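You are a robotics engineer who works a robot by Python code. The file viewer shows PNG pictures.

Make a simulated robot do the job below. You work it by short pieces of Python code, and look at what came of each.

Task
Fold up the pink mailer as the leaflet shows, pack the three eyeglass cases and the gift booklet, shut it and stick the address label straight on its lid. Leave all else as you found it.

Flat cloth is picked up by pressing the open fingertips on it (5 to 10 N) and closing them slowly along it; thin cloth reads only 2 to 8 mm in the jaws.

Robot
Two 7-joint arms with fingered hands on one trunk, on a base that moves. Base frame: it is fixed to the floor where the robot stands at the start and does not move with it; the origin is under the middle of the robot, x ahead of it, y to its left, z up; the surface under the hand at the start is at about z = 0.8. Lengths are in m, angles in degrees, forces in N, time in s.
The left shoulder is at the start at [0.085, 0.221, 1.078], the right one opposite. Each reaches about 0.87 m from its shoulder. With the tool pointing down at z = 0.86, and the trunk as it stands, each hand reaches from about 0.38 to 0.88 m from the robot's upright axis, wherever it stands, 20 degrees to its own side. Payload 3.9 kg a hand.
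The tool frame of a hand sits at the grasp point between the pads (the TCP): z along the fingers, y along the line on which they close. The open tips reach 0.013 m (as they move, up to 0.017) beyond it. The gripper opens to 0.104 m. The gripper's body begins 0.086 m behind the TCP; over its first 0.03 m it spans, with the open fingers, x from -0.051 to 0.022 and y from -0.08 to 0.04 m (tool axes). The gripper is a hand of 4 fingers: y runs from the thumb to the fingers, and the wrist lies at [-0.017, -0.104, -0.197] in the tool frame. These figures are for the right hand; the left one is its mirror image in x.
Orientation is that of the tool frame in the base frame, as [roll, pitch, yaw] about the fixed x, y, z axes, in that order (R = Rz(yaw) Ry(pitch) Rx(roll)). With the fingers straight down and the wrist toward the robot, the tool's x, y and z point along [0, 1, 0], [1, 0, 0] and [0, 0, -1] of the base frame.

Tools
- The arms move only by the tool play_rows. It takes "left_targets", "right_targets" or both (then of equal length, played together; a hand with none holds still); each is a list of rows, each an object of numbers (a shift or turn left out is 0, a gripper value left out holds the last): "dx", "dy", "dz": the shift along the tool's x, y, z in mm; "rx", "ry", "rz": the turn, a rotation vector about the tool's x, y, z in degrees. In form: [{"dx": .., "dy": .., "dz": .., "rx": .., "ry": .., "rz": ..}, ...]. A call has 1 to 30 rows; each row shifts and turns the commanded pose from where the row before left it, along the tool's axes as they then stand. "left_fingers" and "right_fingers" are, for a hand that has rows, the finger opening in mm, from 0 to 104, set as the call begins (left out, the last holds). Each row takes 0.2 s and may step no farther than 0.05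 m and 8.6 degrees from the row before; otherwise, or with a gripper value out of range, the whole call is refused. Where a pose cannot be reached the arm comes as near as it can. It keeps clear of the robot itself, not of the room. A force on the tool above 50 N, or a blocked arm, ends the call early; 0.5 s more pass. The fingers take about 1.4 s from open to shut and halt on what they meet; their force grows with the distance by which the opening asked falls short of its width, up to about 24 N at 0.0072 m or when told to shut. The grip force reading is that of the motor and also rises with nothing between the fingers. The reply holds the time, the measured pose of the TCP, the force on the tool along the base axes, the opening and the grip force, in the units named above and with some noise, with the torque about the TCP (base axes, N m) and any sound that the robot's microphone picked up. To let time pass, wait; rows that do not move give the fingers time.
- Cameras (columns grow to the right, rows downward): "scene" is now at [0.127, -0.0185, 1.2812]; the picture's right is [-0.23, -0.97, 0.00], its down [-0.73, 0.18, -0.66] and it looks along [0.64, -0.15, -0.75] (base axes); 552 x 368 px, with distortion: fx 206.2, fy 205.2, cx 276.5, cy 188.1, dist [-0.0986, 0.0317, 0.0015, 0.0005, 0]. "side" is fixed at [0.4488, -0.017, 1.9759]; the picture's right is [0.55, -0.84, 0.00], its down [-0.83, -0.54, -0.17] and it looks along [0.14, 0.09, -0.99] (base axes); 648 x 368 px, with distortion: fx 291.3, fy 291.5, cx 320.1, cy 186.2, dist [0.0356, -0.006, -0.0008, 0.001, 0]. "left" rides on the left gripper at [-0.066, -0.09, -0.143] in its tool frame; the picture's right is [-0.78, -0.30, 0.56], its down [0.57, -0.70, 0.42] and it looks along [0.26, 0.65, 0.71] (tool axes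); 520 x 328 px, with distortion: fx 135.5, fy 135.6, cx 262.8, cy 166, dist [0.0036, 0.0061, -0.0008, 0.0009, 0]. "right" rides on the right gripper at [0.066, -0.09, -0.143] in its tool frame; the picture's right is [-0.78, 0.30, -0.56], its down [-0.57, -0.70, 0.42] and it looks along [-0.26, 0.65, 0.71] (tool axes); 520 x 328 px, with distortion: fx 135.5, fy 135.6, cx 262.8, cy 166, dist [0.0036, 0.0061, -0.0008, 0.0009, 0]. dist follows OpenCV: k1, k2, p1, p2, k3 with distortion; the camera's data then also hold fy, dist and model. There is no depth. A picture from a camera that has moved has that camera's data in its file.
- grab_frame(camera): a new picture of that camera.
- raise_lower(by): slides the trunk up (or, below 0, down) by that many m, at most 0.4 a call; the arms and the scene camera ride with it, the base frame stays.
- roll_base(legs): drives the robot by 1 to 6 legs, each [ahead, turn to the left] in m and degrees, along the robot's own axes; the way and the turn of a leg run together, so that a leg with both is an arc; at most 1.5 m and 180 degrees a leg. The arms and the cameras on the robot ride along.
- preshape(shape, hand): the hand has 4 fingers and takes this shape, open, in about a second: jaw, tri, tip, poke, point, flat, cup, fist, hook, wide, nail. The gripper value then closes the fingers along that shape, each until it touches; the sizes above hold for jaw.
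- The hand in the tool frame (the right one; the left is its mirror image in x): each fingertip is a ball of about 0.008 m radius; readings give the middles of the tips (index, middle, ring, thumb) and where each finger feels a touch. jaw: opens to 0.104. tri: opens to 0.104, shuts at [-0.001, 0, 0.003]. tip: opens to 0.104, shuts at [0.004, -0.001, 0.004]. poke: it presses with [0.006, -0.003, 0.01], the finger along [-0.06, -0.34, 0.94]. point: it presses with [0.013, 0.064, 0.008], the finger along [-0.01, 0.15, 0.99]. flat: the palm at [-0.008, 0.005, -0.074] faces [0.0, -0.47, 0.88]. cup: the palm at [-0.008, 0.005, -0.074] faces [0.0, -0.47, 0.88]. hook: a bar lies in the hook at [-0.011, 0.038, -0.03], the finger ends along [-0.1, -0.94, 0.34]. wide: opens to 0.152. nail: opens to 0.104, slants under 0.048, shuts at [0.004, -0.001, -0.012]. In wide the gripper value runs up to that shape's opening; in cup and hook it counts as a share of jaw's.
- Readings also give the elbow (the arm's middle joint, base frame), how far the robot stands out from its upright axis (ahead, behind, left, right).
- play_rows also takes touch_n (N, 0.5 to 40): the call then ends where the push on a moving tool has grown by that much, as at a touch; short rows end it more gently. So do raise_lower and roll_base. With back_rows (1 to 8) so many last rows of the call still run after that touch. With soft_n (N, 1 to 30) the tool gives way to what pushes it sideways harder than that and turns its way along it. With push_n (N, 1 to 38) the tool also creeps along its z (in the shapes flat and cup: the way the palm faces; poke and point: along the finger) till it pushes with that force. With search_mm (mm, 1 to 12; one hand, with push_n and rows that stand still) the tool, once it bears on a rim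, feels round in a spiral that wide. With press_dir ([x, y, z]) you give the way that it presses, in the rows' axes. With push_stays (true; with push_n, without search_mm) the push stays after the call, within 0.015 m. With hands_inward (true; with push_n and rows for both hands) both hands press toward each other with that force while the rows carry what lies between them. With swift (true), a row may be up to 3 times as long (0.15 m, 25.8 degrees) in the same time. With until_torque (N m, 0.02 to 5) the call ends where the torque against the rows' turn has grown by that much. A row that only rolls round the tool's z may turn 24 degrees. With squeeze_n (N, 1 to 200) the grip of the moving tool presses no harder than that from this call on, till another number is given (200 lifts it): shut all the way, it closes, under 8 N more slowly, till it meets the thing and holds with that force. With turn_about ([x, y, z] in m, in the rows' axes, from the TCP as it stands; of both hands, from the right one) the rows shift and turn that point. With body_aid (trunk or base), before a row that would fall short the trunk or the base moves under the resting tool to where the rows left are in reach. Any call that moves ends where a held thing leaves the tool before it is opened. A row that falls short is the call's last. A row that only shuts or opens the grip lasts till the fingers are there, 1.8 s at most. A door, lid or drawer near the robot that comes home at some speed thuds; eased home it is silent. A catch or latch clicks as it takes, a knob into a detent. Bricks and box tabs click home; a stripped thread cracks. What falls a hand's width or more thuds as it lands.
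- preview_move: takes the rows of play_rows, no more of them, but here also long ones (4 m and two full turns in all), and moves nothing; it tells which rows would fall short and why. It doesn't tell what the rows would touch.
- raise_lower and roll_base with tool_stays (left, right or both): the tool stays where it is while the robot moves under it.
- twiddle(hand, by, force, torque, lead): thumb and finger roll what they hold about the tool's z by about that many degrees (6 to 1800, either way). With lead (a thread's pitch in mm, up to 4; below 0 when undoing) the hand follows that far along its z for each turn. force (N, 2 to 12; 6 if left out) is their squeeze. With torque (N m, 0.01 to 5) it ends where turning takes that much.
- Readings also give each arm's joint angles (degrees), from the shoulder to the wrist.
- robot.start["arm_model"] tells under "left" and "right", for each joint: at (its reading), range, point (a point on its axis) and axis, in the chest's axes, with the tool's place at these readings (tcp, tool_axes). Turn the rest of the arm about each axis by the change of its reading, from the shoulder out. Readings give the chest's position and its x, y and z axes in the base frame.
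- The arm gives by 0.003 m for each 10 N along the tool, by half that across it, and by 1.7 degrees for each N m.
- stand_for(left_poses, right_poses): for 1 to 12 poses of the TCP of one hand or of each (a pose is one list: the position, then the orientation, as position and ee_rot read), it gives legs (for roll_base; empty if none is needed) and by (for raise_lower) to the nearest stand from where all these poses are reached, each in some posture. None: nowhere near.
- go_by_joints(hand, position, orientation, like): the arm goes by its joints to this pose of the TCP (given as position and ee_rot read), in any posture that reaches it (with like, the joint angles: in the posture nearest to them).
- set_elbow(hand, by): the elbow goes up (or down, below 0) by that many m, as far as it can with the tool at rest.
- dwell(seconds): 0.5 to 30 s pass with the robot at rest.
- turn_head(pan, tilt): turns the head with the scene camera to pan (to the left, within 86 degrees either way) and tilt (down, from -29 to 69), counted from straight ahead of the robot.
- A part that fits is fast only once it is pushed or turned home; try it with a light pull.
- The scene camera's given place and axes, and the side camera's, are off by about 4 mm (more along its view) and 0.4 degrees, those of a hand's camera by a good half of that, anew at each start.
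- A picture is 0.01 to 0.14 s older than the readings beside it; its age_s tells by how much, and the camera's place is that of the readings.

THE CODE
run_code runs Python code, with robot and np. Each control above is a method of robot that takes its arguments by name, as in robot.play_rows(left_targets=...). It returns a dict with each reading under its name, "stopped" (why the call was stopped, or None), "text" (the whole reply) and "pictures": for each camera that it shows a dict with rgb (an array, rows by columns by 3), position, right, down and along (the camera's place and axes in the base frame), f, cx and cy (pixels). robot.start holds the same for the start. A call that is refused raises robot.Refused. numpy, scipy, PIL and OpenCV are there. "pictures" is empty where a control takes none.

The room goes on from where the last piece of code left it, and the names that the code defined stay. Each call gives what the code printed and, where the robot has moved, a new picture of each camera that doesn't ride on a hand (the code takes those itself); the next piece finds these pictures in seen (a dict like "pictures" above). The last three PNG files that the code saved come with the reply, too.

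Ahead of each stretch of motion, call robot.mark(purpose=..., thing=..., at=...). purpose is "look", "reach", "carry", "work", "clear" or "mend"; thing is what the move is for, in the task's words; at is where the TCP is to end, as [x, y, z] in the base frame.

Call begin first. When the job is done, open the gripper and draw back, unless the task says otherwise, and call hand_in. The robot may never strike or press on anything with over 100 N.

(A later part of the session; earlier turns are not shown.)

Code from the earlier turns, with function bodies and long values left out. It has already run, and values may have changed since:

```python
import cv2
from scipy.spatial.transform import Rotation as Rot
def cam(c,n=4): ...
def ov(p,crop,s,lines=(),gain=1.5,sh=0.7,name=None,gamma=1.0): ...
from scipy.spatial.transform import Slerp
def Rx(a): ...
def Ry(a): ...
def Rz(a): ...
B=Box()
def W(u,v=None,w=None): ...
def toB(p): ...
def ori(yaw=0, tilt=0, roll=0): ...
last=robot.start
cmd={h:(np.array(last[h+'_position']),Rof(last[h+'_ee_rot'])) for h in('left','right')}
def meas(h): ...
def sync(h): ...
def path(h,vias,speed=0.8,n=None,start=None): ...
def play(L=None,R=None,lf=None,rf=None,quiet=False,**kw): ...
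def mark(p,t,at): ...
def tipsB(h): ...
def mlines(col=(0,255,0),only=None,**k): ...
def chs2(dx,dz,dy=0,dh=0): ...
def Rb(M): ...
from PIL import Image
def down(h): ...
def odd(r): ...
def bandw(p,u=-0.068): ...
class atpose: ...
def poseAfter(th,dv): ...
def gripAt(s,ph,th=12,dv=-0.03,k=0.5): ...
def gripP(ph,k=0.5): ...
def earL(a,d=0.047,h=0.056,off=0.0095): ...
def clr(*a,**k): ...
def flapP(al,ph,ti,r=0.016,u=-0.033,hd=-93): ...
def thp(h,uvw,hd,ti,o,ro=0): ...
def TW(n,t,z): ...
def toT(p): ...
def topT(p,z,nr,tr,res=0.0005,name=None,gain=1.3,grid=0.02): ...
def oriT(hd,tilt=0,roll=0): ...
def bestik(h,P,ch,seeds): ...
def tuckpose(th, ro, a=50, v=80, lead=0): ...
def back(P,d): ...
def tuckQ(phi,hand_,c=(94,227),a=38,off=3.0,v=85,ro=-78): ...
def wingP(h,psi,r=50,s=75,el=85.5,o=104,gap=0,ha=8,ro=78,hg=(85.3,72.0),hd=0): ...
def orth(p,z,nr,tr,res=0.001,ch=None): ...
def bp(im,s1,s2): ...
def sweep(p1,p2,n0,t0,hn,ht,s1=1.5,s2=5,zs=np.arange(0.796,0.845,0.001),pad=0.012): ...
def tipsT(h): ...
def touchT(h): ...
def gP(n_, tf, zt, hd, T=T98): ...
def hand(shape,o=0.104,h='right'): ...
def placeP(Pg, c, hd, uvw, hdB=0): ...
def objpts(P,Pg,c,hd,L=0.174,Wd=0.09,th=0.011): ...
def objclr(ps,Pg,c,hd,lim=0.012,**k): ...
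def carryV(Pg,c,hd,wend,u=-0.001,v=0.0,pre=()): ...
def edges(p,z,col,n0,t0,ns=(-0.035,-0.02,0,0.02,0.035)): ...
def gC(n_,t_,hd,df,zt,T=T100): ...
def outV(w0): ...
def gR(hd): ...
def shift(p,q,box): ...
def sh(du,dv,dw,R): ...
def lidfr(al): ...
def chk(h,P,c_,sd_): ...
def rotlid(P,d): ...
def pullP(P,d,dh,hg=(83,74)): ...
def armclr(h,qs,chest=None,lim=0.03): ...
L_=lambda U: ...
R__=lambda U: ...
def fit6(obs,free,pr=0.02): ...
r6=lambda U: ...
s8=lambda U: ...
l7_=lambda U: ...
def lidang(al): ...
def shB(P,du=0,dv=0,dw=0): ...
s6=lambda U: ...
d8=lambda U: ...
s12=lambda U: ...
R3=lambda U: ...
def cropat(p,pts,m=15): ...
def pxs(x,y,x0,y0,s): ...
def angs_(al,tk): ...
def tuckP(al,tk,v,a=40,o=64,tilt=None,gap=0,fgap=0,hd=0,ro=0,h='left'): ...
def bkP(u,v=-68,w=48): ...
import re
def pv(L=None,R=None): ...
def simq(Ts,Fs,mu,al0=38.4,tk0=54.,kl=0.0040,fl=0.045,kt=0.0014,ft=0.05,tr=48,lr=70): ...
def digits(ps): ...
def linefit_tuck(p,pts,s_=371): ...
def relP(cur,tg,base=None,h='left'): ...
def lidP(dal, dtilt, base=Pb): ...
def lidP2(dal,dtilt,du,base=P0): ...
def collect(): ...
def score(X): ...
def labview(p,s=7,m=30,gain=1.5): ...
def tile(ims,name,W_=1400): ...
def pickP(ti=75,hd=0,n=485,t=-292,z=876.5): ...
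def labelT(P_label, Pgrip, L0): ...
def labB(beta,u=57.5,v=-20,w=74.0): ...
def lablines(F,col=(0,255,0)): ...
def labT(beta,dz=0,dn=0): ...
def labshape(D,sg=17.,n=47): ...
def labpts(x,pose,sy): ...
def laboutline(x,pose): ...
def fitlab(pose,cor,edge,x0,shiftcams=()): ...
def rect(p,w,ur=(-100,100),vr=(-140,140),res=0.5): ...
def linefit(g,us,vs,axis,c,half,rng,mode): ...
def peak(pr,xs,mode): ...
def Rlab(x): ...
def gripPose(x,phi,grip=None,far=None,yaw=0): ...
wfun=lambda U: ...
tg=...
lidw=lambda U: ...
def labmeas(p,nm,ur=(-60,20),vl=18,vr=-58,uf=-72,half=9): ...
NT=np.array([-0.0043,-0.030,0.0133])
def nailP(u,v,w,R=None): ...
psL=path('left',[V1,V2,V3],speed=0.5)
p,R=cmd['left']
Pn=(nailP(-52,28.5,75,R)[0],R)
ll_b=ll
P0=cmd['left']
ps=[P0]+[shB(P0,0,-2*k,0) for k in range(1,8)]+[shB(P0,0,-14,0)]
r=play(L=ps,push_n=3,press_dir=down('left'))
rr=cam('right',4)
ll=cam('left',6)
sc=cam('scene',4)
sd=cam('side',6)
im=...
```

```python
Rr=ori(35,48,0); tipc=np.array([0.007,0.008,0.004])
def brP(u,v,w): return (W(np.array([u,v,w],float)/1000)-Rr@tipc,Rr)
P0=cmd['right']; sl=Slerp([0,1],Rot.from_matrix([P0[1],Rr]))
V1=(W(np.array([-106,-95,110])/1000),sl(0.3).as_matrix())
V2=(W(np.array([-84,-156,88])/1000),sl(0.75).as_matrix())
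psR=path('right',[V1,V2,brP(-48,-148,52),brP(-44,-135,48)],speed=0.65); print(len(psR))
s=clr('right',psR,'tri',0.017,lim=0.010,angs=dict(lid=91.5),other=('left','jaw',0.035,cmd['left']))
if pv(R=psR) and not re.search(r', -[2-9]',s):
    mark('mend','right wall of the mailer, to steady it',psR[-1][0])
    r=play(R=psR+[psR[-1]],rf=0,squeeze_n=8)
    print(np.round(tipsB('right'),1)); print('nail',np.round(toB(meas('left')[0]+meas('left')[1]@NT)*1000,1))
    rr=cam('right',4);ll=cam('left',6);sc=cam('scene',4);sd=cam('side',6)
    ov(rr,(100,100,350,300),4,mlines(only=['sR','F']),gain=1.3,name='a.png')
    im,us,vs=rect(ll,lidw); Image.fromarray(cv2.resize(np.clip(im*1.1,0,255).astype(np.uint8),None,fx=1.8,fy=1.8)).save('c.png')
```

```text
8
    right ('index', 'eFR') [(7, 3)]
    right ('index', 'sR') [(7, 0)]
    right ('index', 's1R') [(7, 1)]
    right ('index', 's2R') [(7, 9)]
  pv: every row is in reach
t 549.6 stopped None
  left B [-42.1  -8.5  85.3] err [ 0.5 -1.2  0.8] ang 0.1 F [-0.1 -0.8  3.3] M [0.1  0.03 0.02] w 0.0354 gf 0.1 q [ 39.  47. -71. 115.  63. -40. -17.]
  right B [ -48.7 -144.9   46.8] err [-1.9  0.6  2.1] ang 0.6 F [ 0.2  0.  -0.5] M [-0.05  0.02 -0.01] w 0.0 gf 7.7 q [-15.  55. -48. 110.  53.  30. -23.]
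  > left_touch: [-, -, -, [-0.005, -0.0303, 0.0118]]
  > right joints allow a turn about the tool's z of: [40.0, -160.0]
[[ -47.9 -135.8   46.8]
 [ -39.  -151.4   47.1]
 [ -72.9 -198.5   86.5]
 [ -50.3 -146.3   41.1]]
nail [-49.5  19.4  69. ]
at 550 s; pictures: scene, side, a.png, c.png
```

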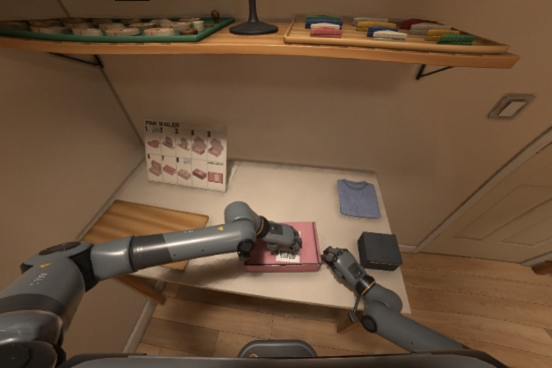

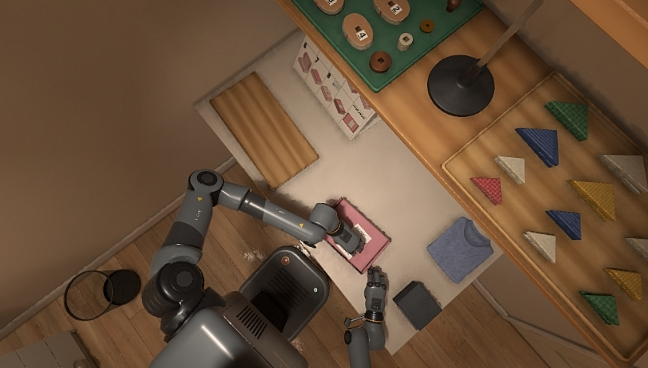

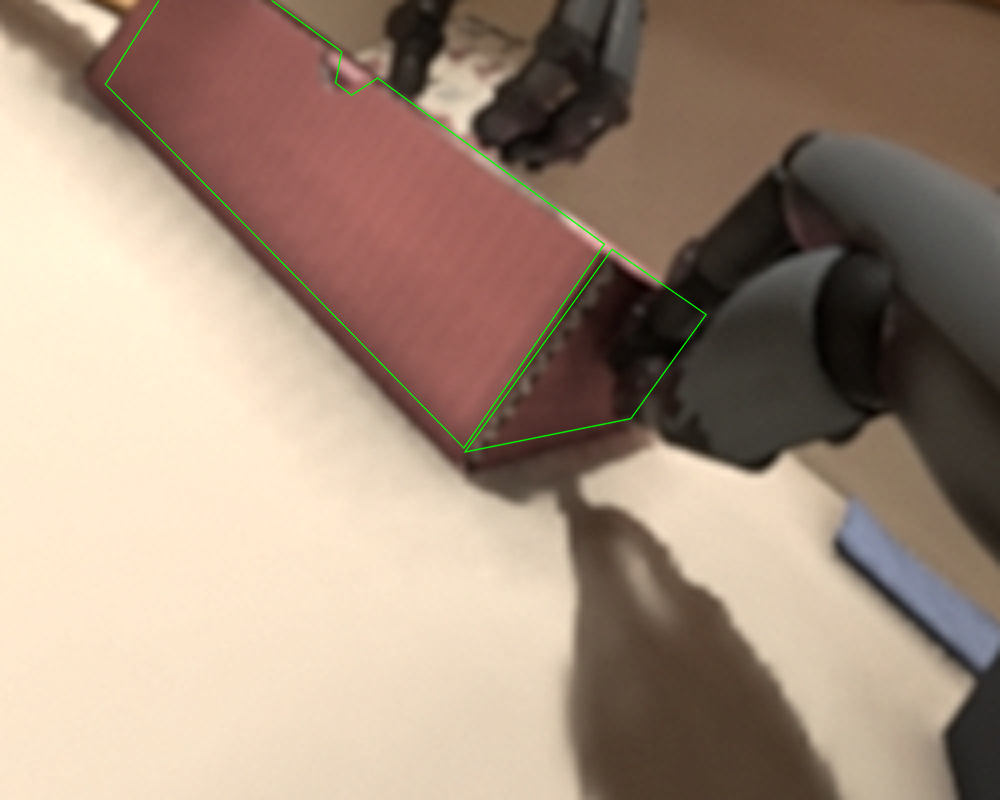

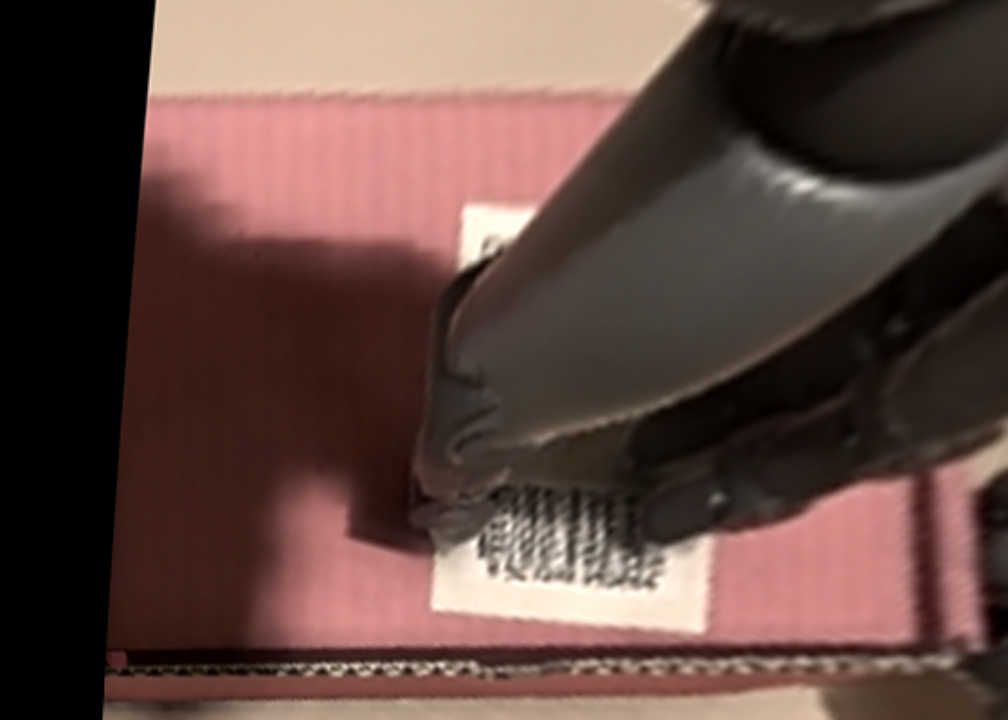

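```python
sync('left'); P0=cmd['left']
ps=[shB(P0,0,3,0),shB(P0,0,6,0),shB(P0,0,6,0),shB(P0,0,6,0)]+[shB(P0,0,6-2*k,0) for k in range(1,8)]+[shB(P0,0,-8,0)]*2
mark('mend','address label',ps[-1][0])
r=play(L=ps,push_n=8,press_dir=down('left')); 
print('nail',np.round(toB(meas('left')[0]+meas('left')[1]@NT)*1000,1)); print(np.round(tipsB('right'),1))
rr=cam('right',4);ll=cam('left',6);sc=cam('scene',4);sd=cam('side',6)
im,us,vs=rect(ll,lidw); Image.fromarray(cv2.resize(np.clip(im*1.1,0,255).astype(np.uint8),None,fx=1.8,fy=1.8)).save('c.png')
ov(ll,(220,170,320,270),10,[],gain=1.6,name='b.png')
print('near edge',linefit(im[...,1],us,vs,'u',-71,8,(-45,10),'up'),'front gap',linefit(rect(ll,72.5)[0].sum(2),us,vs,'u',-81,6,(20,90),'dark'))
```

```text
t 552.7 stopped None
  left B [-42.5 -16.9  86. ] err [-0.3 -0.4  0.7] ang 0.5 F [-0.8  5.7  8.8] M [ 0.34  0.07 -0.04] w 0.0366 gf 0.0 q [ 39.  45. -71. 114.  62. -41. -16.]
  right B [ -49.1 -144.7   47.3] err [-2.3  0.8  2.6] ang 0.5 F [ 0.4 -1.   0.7] M [ 0.01 -0.03  0.01] w 0.0 gf 8.2 q [-15.  56. -48. 110.  53.  30. -23.]
  > left_mean force: [0.16, 3.63, 8.96]
  > left_touch: [-, -, -, [-0.0029, -0.0364, 0.0138]]
  > right_mean force: [-0.31, -1.22, 0.1]
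  > left joints allow a turn about the tool's z of: [190.0, -130.0]
nail [-49.8  11.1  70. ]
[[ -48.2 -135.5   47.3]
 [ -39.4 -151.2   47.7]
 [ -73.4 -198.2   87. ]
 [ -50.6 -146.1   41.6]]
near edge (-1.39, -74.2, 0.7) front gap (0.69, -81.8, 0.16)
at 553 s; pictures: scene, side, c.png, b.png
```

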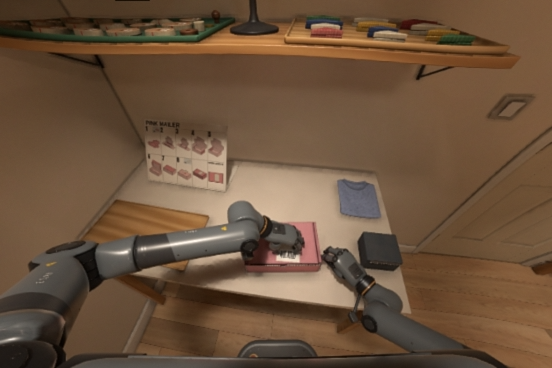

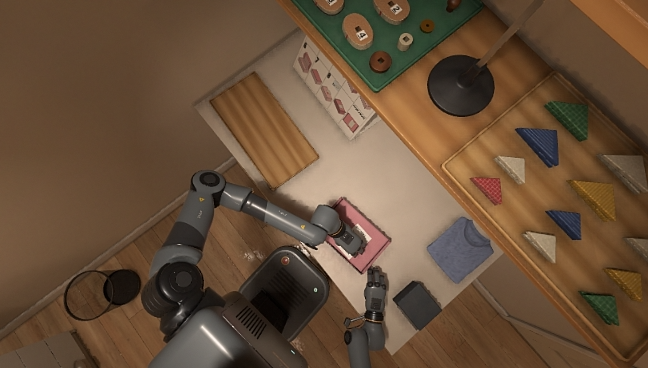

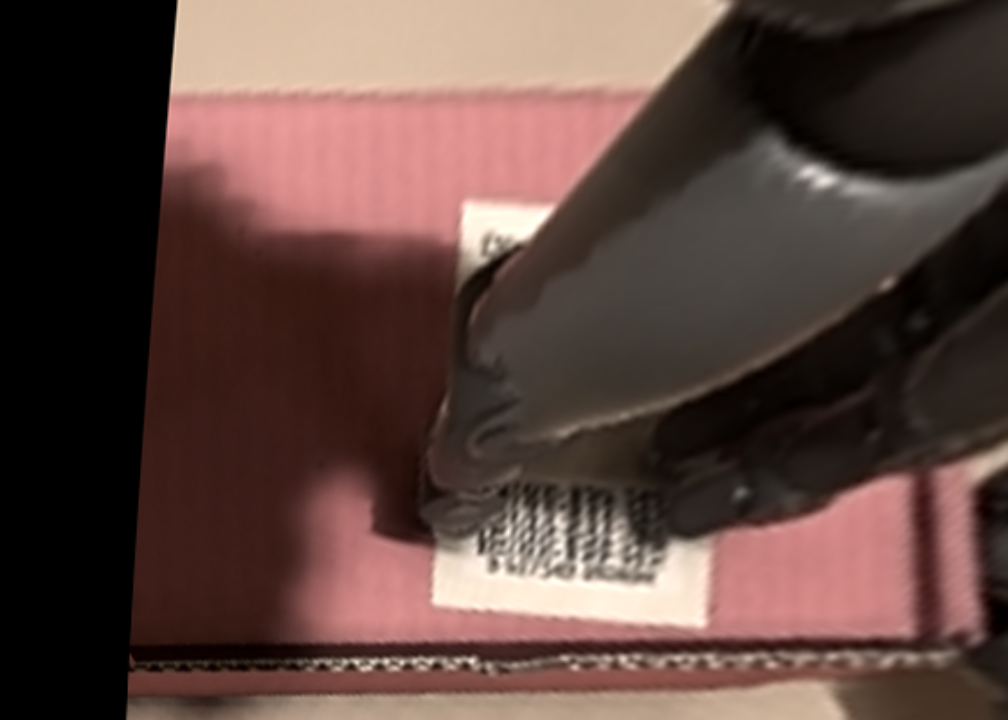

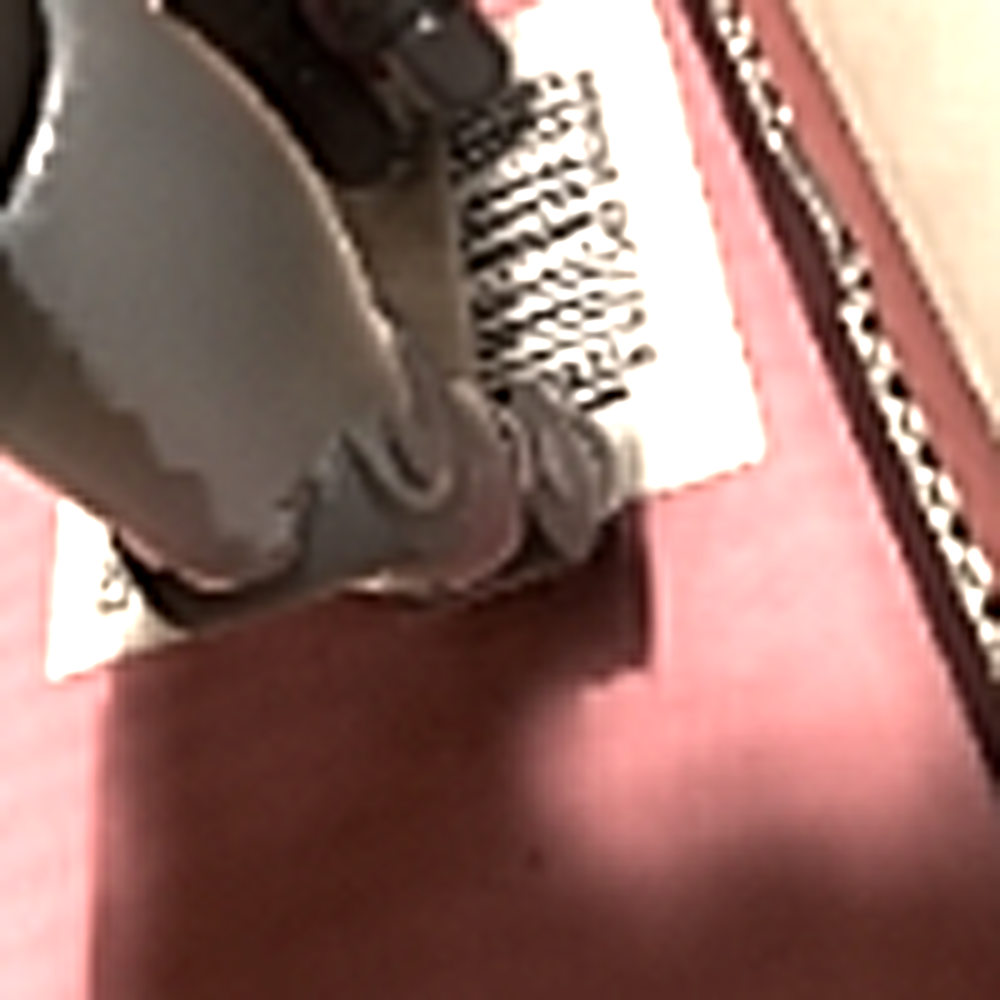

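```python
sync('left'); P0=cmd['left']
ps=[shB(P0,0,-1.5*k,0) for k in range(1,7)]+[shB(P0,0,-9,0)]*2
mark('mend','address label',ps[-1][0])
r=play(L=ps,push_n=10,press_dir=down('left')); 
p,R=meas('left'); print('touch',[np.round(toB(p+R@np.array(t_))*1000,1) for t_ in last['left_touch'] if t_ is not None]); print(np.round(tipsB('right'),1))
rr=cam('right',4);ll=cam('left',6);sc=cam('scene',4);sd=cam('side',6)
im,us,vs=rect(ll,lidw); Image.fromarray(cv2.resize(np.clip(im*1.1,0,255).astype(np.uint8),None,fx=1.8,fy=1.8)).save('c.png')
ov(ll,(220,170,320,270),10,[],gain=1.6,name='b.png')
print('near edge',linefit(im[...,1],us,vs,'u',-70,6,(-45,10),'up'),'front gap',linefit(rect(ll,72.5)[0].sum(2),us,vs,'u',-81,6,(20,90),'dark'))
```

```text
t 554.8 stopped None
  left B [-43.4 -19.5  84.8] err [-1.   6.4 -1.2] ang 0.6 F [-0.9 13.6  8.5] M [ 0.44  0.05 -0.03] w 0.0348 gf 0.1 q [ 39.  44. -71. 113.  61. -42. -14.]
  right B [ -48.4 -147.2   48.2] err [-1.6 -1.7  3.5] ang 0.5 F [  0.9 -10.    1.8] M [-0.03 -0.02 -0.05] w 0.0 gf 8.0 q [-15.  56. -48. 110.  53.  30. -23.]
  > left_mean force: [1.24, 13.09, 9.39]
  > left_touch: [-, -, -, [-0.0019, -0.0335, 0.0121]]
  > right_mean force: [-1.44, -8.27, 0.82]
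  > right_touch: [[0.0079, 0.0019, 0.0077], -, -, -]
  > left joints allow a turn about the tool's z of: [190.0, -120.0]
touch [array([-48.7,  12.5,  69.9])]
[[ -49.7 -139.2   47.4]
 [ -38.8 -153.8   48.6]
 [ -73.  -200.5   88.1]
 [ -49.7 -149.1   41.6]]
near edge (-5.67, -70.4, 0.13) front gap (0.36, -81.3, 0.15)
at 555 s; pictures: scene, side, c.png, b.png
```

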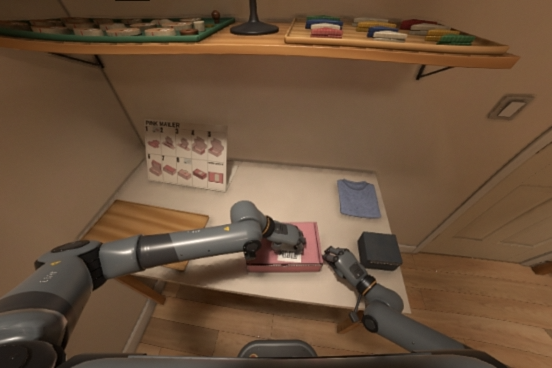

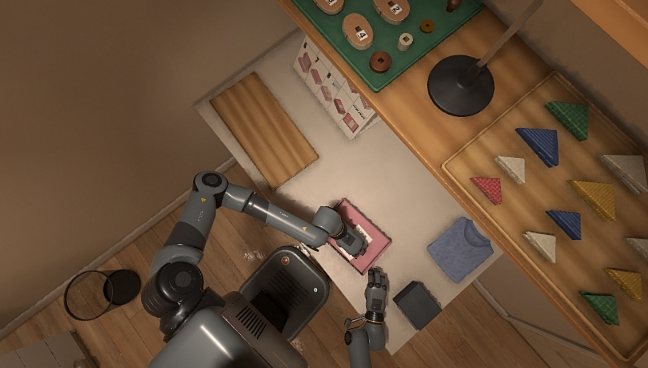

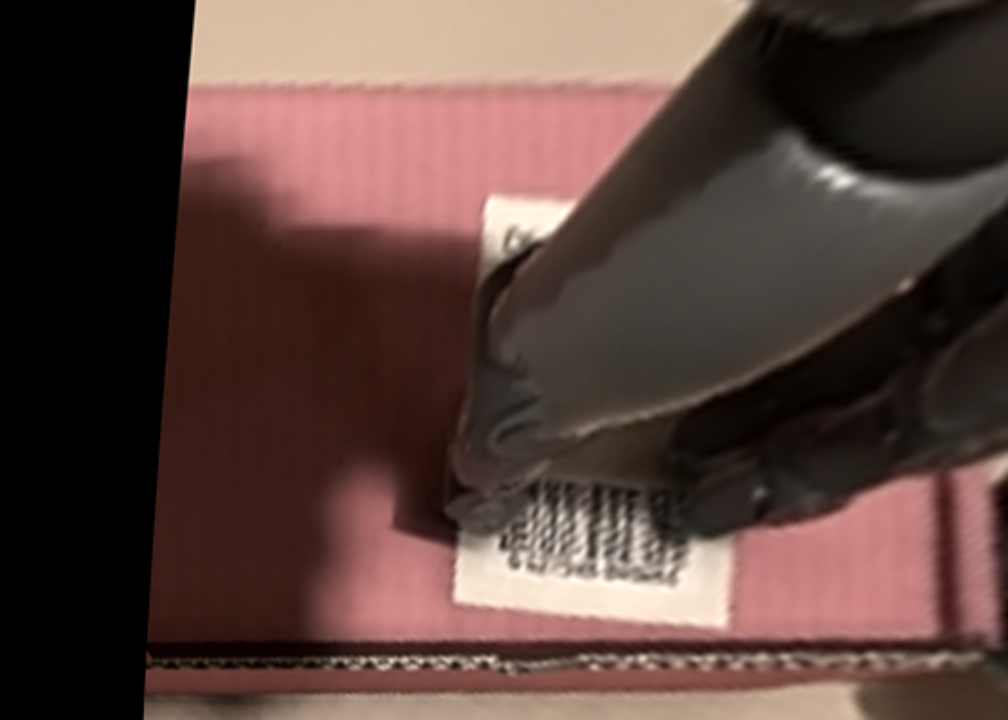

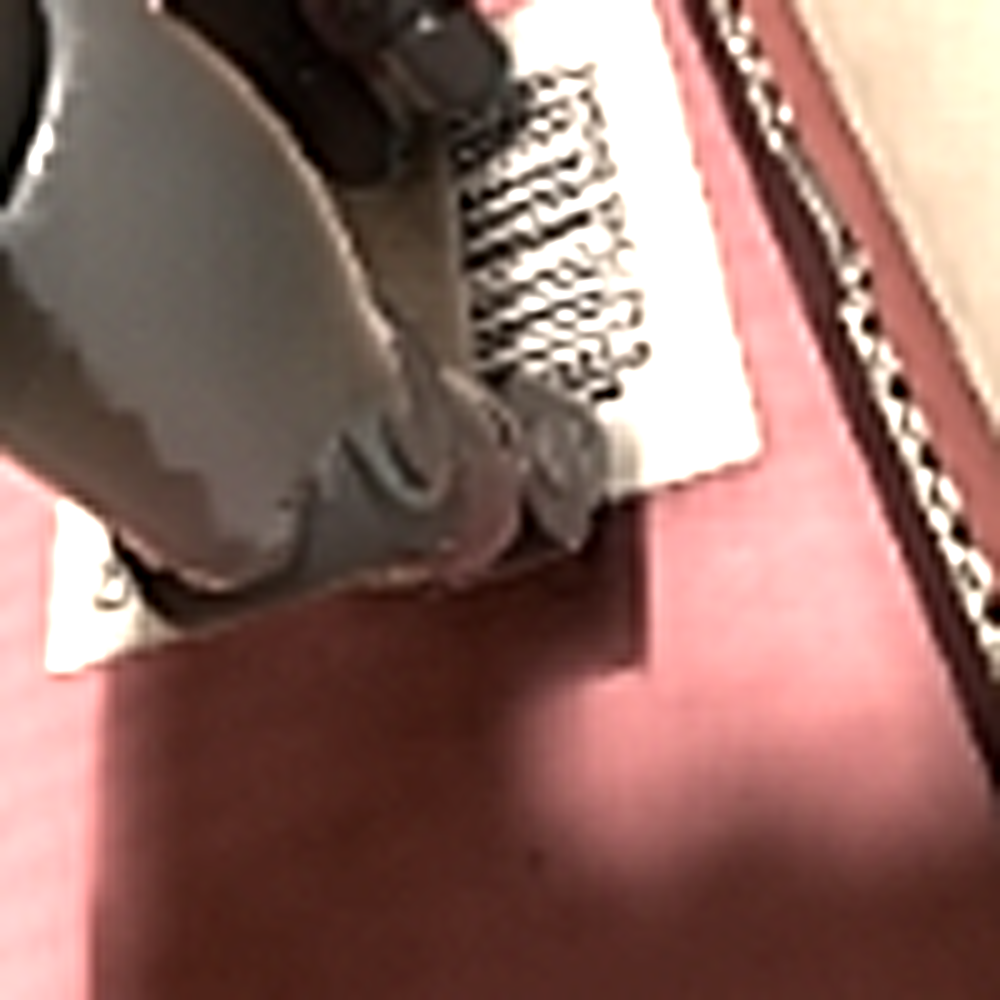

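```python
PL0=cmd['left']; PLm=meas('left'); PR0=cmd['right']
# unload first
mark('clear','address label',shB(PLm,0,6,10)[0])
sync('left'); PL0=cmd['left']
Rr2=ori(35,38,0); TH0=np.array([0,-0.006,0.002])
def thR(u,v,w): return (W(np.array([u,v,w],float)/1000)-Rr2@TH0,Rr2)
RW=Rb(Ry(-2.2))@ori(-95.6,-3,0); IDX=np.array([-0.012,0.059,0.003])
def idxP(u,v,w): return (W(np.array([u,v,w],float)/1000)-RW@IDX,RW)
psL=[shB(PL0,0,4,0),shB(PL0,0,8,3)]+path('left',[shB(PL0,2,16,22),idxP(10,-4,96)],n=8,start=shB(PL0,0,8,3))
sl=Slerp([0,1],Rot.from_matrix([PR0[1],Rr2]))
psR=[PR0,shB(PR0,0,-4,2)]+path('right',[(shB(PR0,2,-8,40)[0],sl(0.5).as_matrix()),thR(-32,-122,98),thR(-26,-103,88)],n=8,start=shB(PR0,0,-4,2))
s1=clr('left',psL[2:],'jaw',0.104,lim=0.006,angs=dict(lid=91.5),other=('right','tri',0.0,psR[2:]))
s2=clr('right',psR[2:],'tri',0.0,lim=0.006,angs=dict(lid=91.5))
clr('left',[idxP(-66,-44,78),idxP(-25,-48,80),idxP(15,-52,81)],'jaw',0.104,lim=0.02,angs=dict(lid=91.5),other=('right','tri',0.0,thR(-26,-103,79)),skip=('lid',))
for P in (idxP(-66,-44,78),idxP(-62,10,78),idxP(15,-52,81)): print(chk('left',P,chs2(0,0),[last['left_joint angles']]))
print([np.round(toB(P[0])*1000).astype(int).tolist() for P in psL])
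ok=pv(L=psL,R=psR)
```

```text
left clear
    right clear
    left ('index', 'F') [(0, 9)]
    left ('index', 'tuck') [(0, 7)]
    left ('middle', 'hand') [(0, 12), (1, 5)]
    left ('ring', 'hand') [(0, 6)]
    left ('index', 'hand') [(1, 12)]
    left ('ring', 'Bk') [(2, 13)]
([37, 44, -65, 114, 65, -56, -29], 0.0)
([33, 51, -60, 117, 70, -56, -36], 0.0)
([54, 40, -73, 98, 82, -49, -37], 0.0)
[[-43, -15, 85], [-43, -11, 88], [-43, -9, 95], [-42, -4, 107], [-36, 5, 107], [-27, 15, 107], [-13, 26, 106], [5, 39, 105], [20, 49, 103], [27, 53, 103]]
  pv: every row is in reach
at 555 s; pictures: scene, side
```

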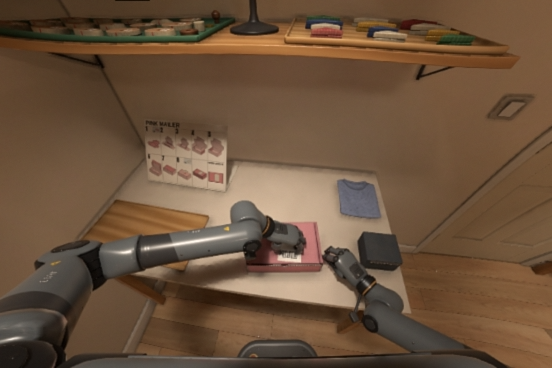

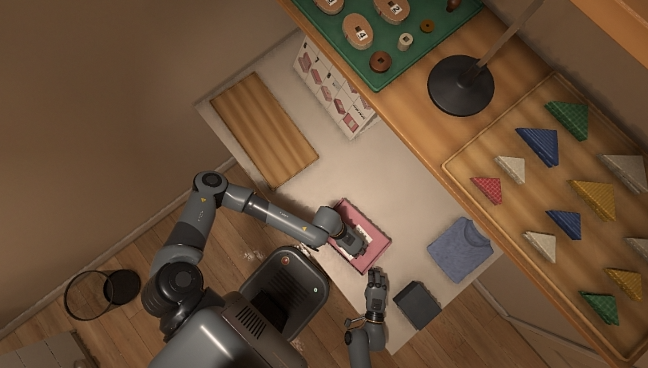

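```python
mark('reach','address label, to smooth it',psL[-1][0])
r=play(L=psL,R=psR,lf=104)
print(np.round(tipsB('left'),1)); print(np.round(tipsB('right'),1))
rr=cam('right',4);ll=cam('left',6);sc=cam('scene',6);sd=cam('side',8)
ims=[]
for nm,p in (('left',ll),('side',sd),('scene',sc)):
    im,us,vs=rect(p,lidw); g=im[...,1]; im2=rect(p,72.5)[0].sum(2); ims.append(np.clip(im*1.1,0,255).astype(np.uint8))
    print(nm,'label L',linefit(g,us,vs,'v',17,10,(-62,-20),'down'),'R',linefit(g,us,vs,'v',-60,10,(-62,-20),'up'),'near',linefit(g,us,vs,'u',-71,6.5,(-45,10),'up'),'front gap',linefit(im2,us,vs,'u',-81,6,(20,100),'dark'),'Lgap',linefit(im2,us,vs,'v',112,8,(-72,-40),'dark'))
tile(ims,'a.png',1200)
ov(ll,(180,110,440,320),4,[],gain=1.2,name='b.png')
```

```text
t 557.3 stopped None
  left B [28.2 46.6 98.9] err [ 0.8 -6.7 -3.9] ang 1.4 F [-0.5  0.  -1.3] M [-0.    0.02  0.03] w 0.1021 gf 0.0 q [ 49.  47. -68. 103.  84. -51. -42.]
  right B [-25.1 -99.   94.7] err [-2.   2.   1.4] ang 0.4 F [ 0.3  0.1 -0.1] M [-0.03 -0.05 -0.04] w 0.0 gf 8.5 q [-28.  27. -23. 124.  50. -16. -38.]
  > left joints allow a turn about the tool's z of: [160.0, -160.0]
  > right joints allow a turn about the tool's z of: [20.0, -230.0]
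[[ 11.4 -11.   94.5]
 [ 33.7 -14.5  93.5]
 [ 56.9 -16.2  97.9]
 [ 32.7 106.4  99.3]]
[[ -25.   -90.    94.1]
 [ -15.4 -105.5   94.3]
 [ -43.1 -147.9  142.8]
 [ -27.8 -101.6   89.6]]
left label L (-3.03, 14.6, 0.11) R (-4.12, -61.2, 0.08) near (-4.97, -73.8, 0.04) front gap (0.63, -82.7, 0.04) Lgap (0.21, 110.7, 0.02)
side label L (-4.86, 15.1, 0.14) R (-4.64, -61.2, 0.09) near (-4.36, -74.7, 0.19) front gap (0.6, -84.7, 0.17) Lgap (-0.79, 109.5, 0.06)
scene label L (-4.68, 16.1, 0.17) R (-4.69, -60.5, 0.09) near (-4.18, -74.3, 0.69) front gap (0.77, -82.5, 0.43) Lgap (0.71, 110.3, 0.08)
at 557 s; pictures: scene, side, a.png, b.png
```

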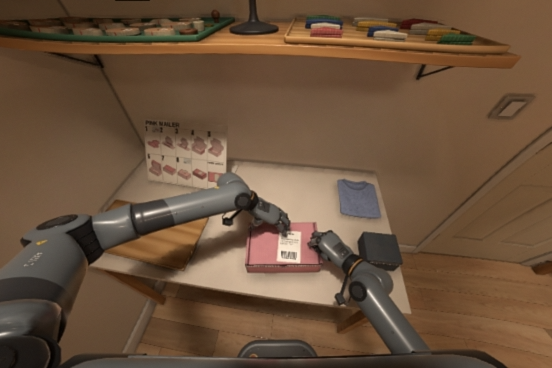

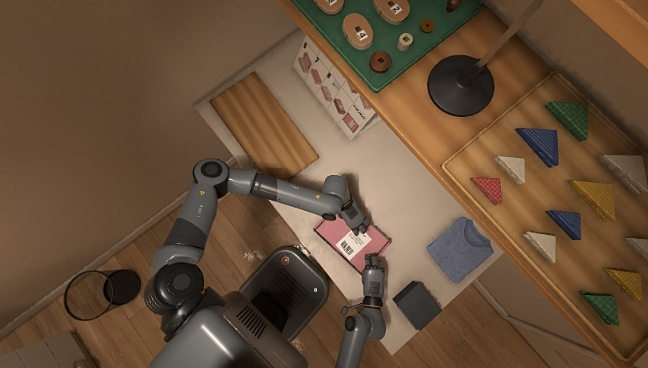

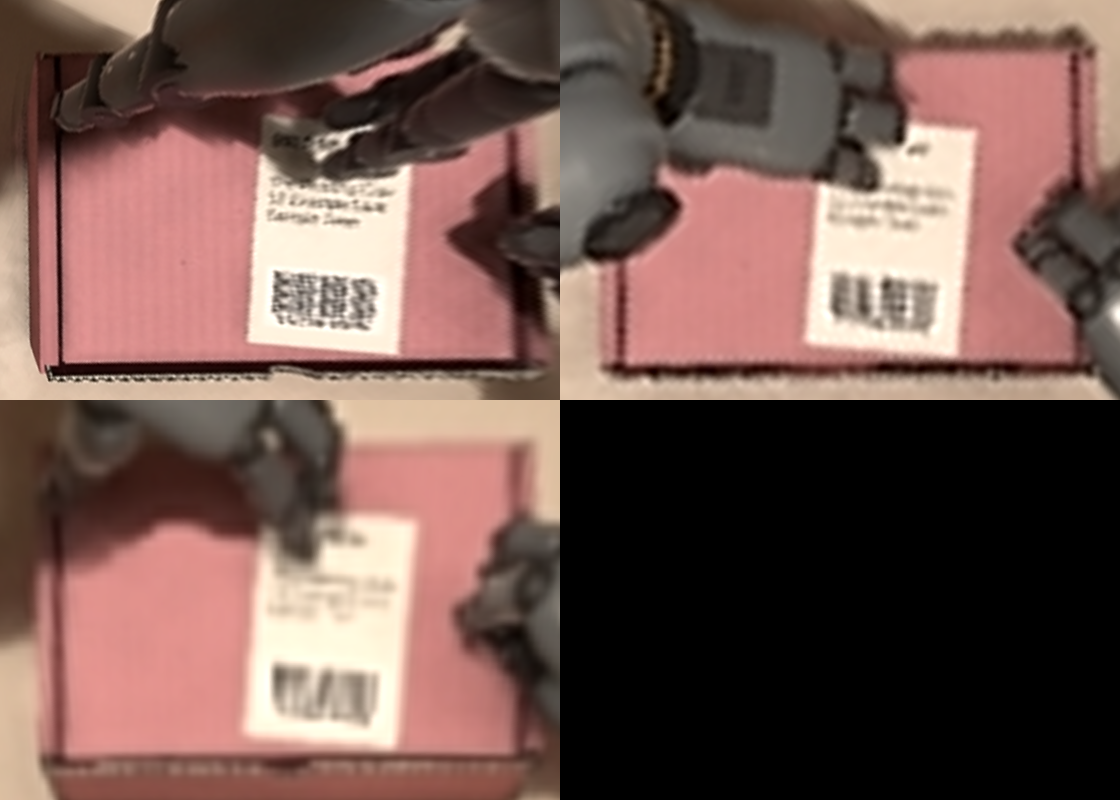

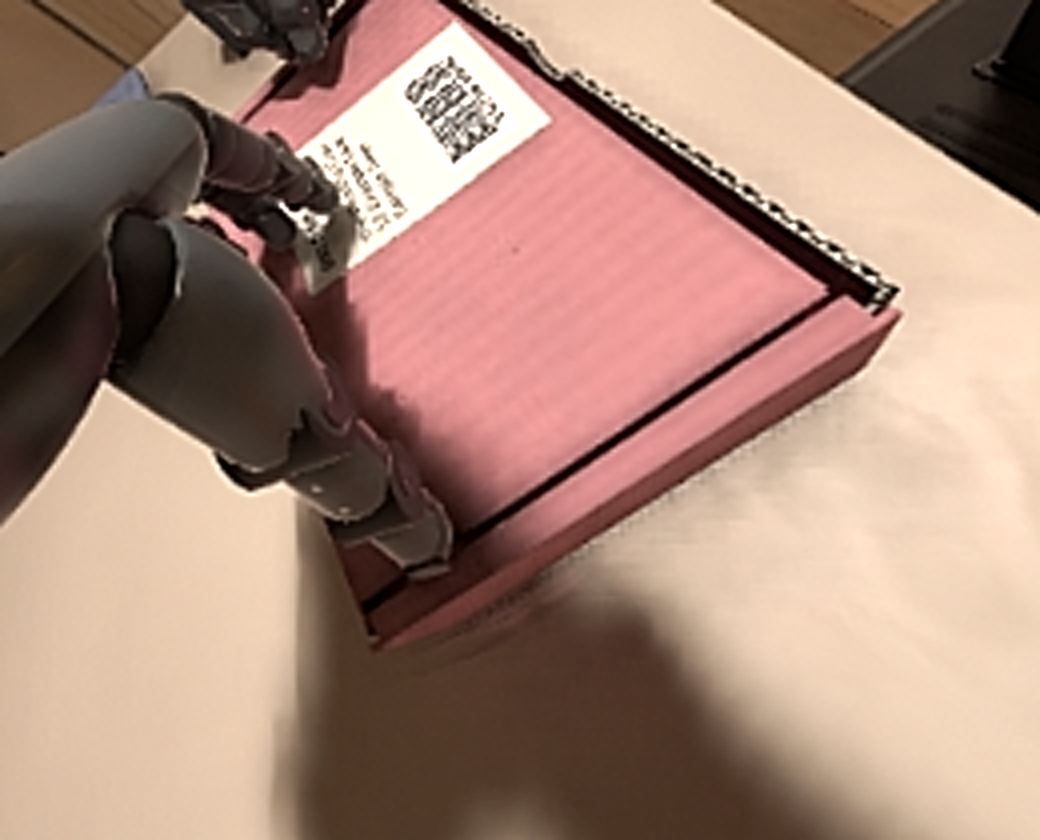

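```python
sync('left'); sync('right')
PR0=cmd['right']
mark('reach','lid of the mailer, to hold it',shB(PR0,0,-3,-12)[0])
r=play(R=[shB(PR0,0,-1.5*min(k,2),-3.5*k) for k in range(1,7)],touch_n=3,quiet=True); print(r['stopped'],np.round(tipsB('right'),1))
if r['stopped']:
    r=play(R=[cmd['right']]*4,push_n=14,push_stays=True,press_dir=down('right')); sync('right')
    LC=np.array([-17.3,-24.9]); Ql=Rz(-4.7)[:2,:2]
    RW=cmd['left'][1]
    def wP(s_,y_,dw=0):
        u,v=LC+Ql@np.array([s_,y_]); return (W(np.array([u,v,70.2+0.04*u+8+dw])/1000)-RW@IDX,RW)
    ps=path('left',[wP(29,27,7)],n=3)
    mark('reach','address label, to smooth it',wP(29,27)[0])
    r=play(L=ps,quiet=True)
    P0=cmd['left']
    r=play(L=[shB(P0,0,0,-3*k) for k in range(1,6)],touch_n=3)
    print(np.round(tipsB('left'),1)); print(np.round(toB(wP(29,27)[0])*1000,1))
```

```text
stopped in row 5 (right hand): the force on the tool changed by as much as was asked; the commanded pose now lies on the row's line, as far along as the tool got [[ -25.4  -94.3   85. ]
 [ -15.8 -109.7   85.2]
 [ -43.5 -152.2  133.7]
 [ -26.7 -105.7   81.3]]
t 559.8 stopped None
  left B [26.2 46.  98.6] err [-2.  -0.7 -0.3] ang 0.2 F [ 0.1 -0.2  0.5] M [ 0.02 -0.01 -0.01] w 0.1021 gf 0.2 q [ 49.  47. -68. 103.  84. -51. -42.]
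  right B [ -26.  -104.5   81.6] err [-0.6 -1.3 -4. ] ang 0.5 F [-3.9 -3.1 12.9] M [0.   0.03 0.  ] w 0.0 gf 7.9 q [-26.  30. -24. 122.  53. -12. -38.]
  > left_mean force: [0.01, 0.21, 0.07]
  > right_mean force: [-2.04, -1.8, 8.42]
  > right_still pressing with: 14
  > right_touch: [-, -, -, [0.0014, -0.002, 0.0089]]
  > right joints allow a turn about the tool's z of: [20.0, -240.0]
t 562.2 stopped stopped in row 3 (left hand): the force on the tool changed by as much as was asked; the commanded pose now lies on the row's line, as far along as the tool got
  left B [29.  56.5 86.4] err [-2.2 -0.6 10.3] ang 0.2 F [0.  0.9 1. ] M [-0.08 -0.    0.02] w 0.1021 gf 0.0 q [ 48.  47. -68. 101.  85. -50. -44.]
  right B [ -26.1 -104.7   81.1] err [-0.1 -0.1 -0.5] ang 0.1 F [-2.1 -3.6 12.5] M [-0.    0.01  0.02] w 0.0 gf 8.2 q [-26.  30. -24. 122.  53. -12. -38.]
  > left_touch: [-, [0.0075, 0.0634, 0.0115], -, -]
  > right_still pressing with: 14
  > right_touch: [-, -, -, [0.0008, -0.0022, 0.0081]]
  > left joints allow a turn about the tool's z of: [160.0, -170.0]
  > stopped in row 3 (left hand): the force on the tool changed by as much as was asked; the commanded pose now lies on the row's line, as far along as the tool got
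[[ 12.4  -1.2  82.1]
 [ 34.7  -4.6  81.2]
 [ 57.9  -6.2  85.6]
 [ 33.3 116.3  86.7]]
[31.2 57.1 84.1]
at 562 s; pictures: scene, side
```

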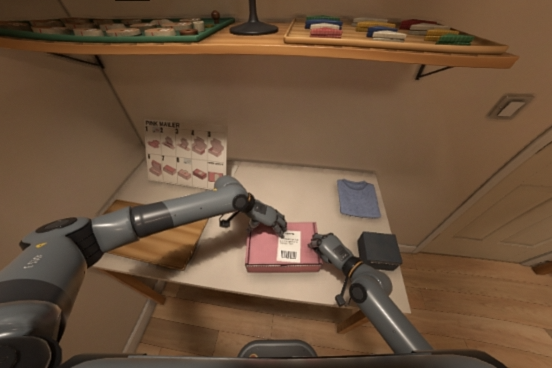

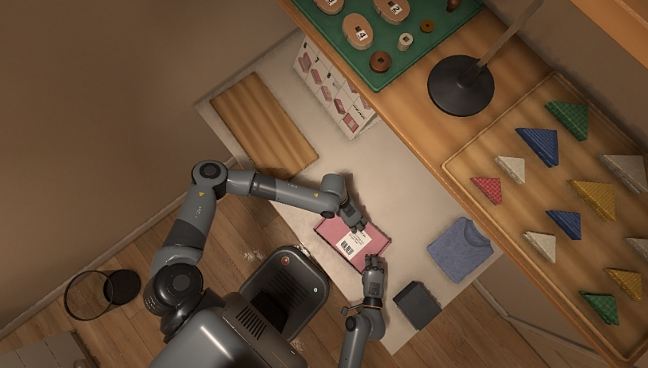

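```python
P0=cmd['left']
RW=Rb(Ry(-3.0))@Rb(Rx(1.5))@P0[1]   # index a little lower, pads a little flatter
dw0=toB(P0[0]+P0[1]@IDX)[2]*1000-(70.2+0.04*14+8)-1.2
print('dw0',dw0, np.round((RW@np.array([0,-0.06,0.001])-RW@IDX)@Rz(B.yaw)*1000,1))
ps=[wP(29,27,dw0)]*2+path('left',[wP(-52,27,dw0)],n=10,start=wP(29,27,dw0))
if pv(L=ps):
    mark('work','address label',ps[-1][0])
    r=play(L=ps,push_n=9,press_dir=down('left')); sync('left')
    print(np.round(tipsB('left'),1))
    ll=cam('left',6);sd=cam('side',6)
    ov(ll,(180,110,440,320),4,[],gain=1.2,name='b.png')
```

```text
dw0 1.2132563161487895 [ 22.1 117.1  10.2]
  pv: every row is in reach
t 565.1 stopped None
  left B [-45.9  62.   84.7] err [ 4.3 -1.7  0.3] ang 1.3 F [ 2.9 -0.6  9.4] M [-0.57 -0.08  0.23] w 0.105 gf 0.2 q [ 40.  56. -71. 120.  68. -45. -31.]
  right B [ -26.5 -104.9   80.2] err [-0.4 -0.4 -1.4] ang 0.1 F [-3.1 -3.9 14.8] M [-0.03 -0.02 -0.01] w 0.0 gf 7.9 q [-26.  30. -25. 122.  53. -11. -38.]
  > left_touch: [-, [0.0077, 0.0628, 0.012], -, -]
  > right_still pressing with: 14
  > right_touch: [-, -, -, [0.0012, -0.0008, 0.0072]]
  > left joints allow a turn about the tool's z of: [210.0, -160.0]
[[-61.9   4.2  79.1]
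 [-39.7   0.9  79.5]
 [-16.7  -0.7  85.3]
 [-41.9 121.7  85.6]]
at 565 s; pictures: scene, side, b.png
```

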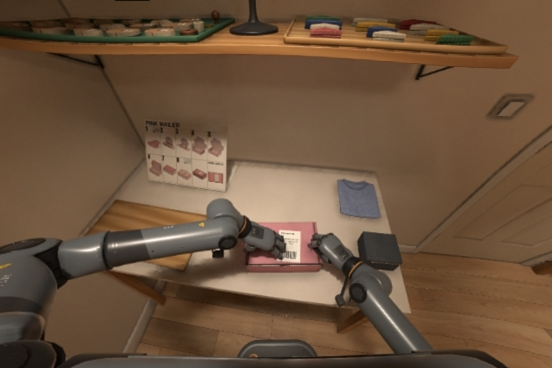

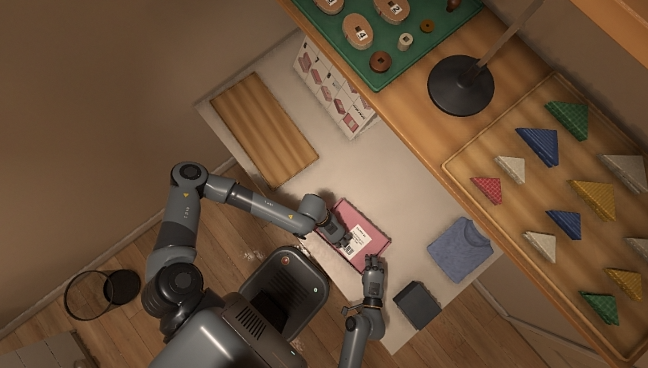

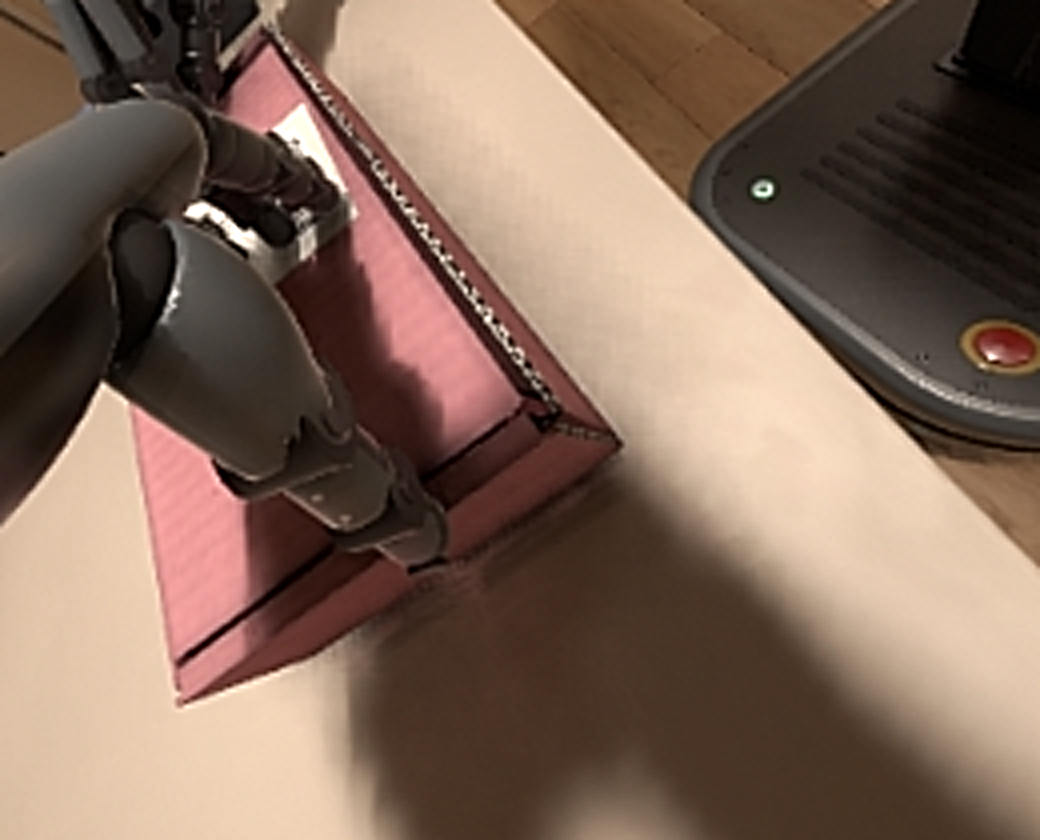

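```python
P0=cmd['left']
RW=Rb(Ry(-5.5))@P0[1]
ti_=toB(P0[0]+P0[1]@IDX)*1000; dw0=ti_[2]-(70.2+0.04*ti_[0]+8)-1.0; print(np.round(ti_,1),dw0)
vias=[wP(-48,29,dw0),wP(-48,2,dw0),wP(-47,-23,dw0),wP(-30,-25,dw0),wP(10,-25,dw0),wP(52,-23,dw0),wP(54,-10,dw0),wP(50,3,dw0),wP(0,3,dw0),wP(-47,3,dw0)]
ps=[vias[0]]+path('left',vias[1:],n=27,start=vias[0])
print([np.round(toB(P[0]+P[1]@IDX)*1000).astype(int).tolist() for P in ps])
s=clr('left',ps,'jaw',0.104,lim=0.003,angs=dict(lid=91.5),other=('right','tri',0.0,meas('right')),skip=('lid',))
if pv(L=ps):
    mark('work','address label',ps[-1][0])
    r=play(L=ps+[ps[-1]],push_n=9,press_dir=down('left')); sync('left')
    print(np.round(tipsB('left'),1))
    ll=cam('left',6);sd=cam('side',6)
    ov(ll,(180,110,440,320),4,[],gain=1.2,name='b.png')
```

```text
[-62.4   4.4  78.2] 1.4665130829222903
[[-63, 8, 77], [-63, 4, 77], [-64, -4, 77], [-65, -15, 77], [-66, -27, 77], [-66, -39, 77], [-64, -46, 77], [-52, -47, 78], [-41, -48, 78], [-30, -49, 78], [-19, -50, 79], [-8, -51, 79], [4, -52, 80], [17, -52, 80], [27, -52, 81], [34, -51, 81], [36, -38, 81], [33, -27, 81], [29, -23, 81], [19, -22, 80], [5, -22, 80], [-8, -22, 79], [-20, -22, 79], [-31, -21, 78], [-42, -20, 78], [-53, -19, 78], [-61, -18, 77], [-64, -18, 77]]
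    left clear
  pv: every row is in reach
t 571.1 stopped None
  left B [-49.7  39.7  85.7] err [-1.6  0.1  0.5] ang 0.3 F [ 3.1 -1.4 10.4] M [-0.54  0.11  0.19] w 0.1009 gf 0.1 q [ 37.  53. -71. 122.  54. -45. -25.]
  right B [ -26.  -104.4   79.3] err [ 0.1  0.1 -2.3] ang 0.2 F [-1.3 -3.6 14.1] M [ 0.03  0.01 -0.02] w 0.0 gf 7.7 q [-26.  31. -25. 122.  53. -11. -39.]
  > left_touch: [[-0.0162, 0.0572, 0.011], -, -, -]
  > right_still pressing with: 14
  > right_touch: [-, -, -, [0.001, 0.0001, 0.0068]]
  > left joints allow a turn about the tool's z of: [230.0, -140.0]
[[-63.9 -10.3  76. ]
 [-42.5 -20.2  80.8]
 [-20.5 -23.   88.8]
 [-45.9  99.4  87.2]]
at 571 s; pictures: scene, side, b.png
```

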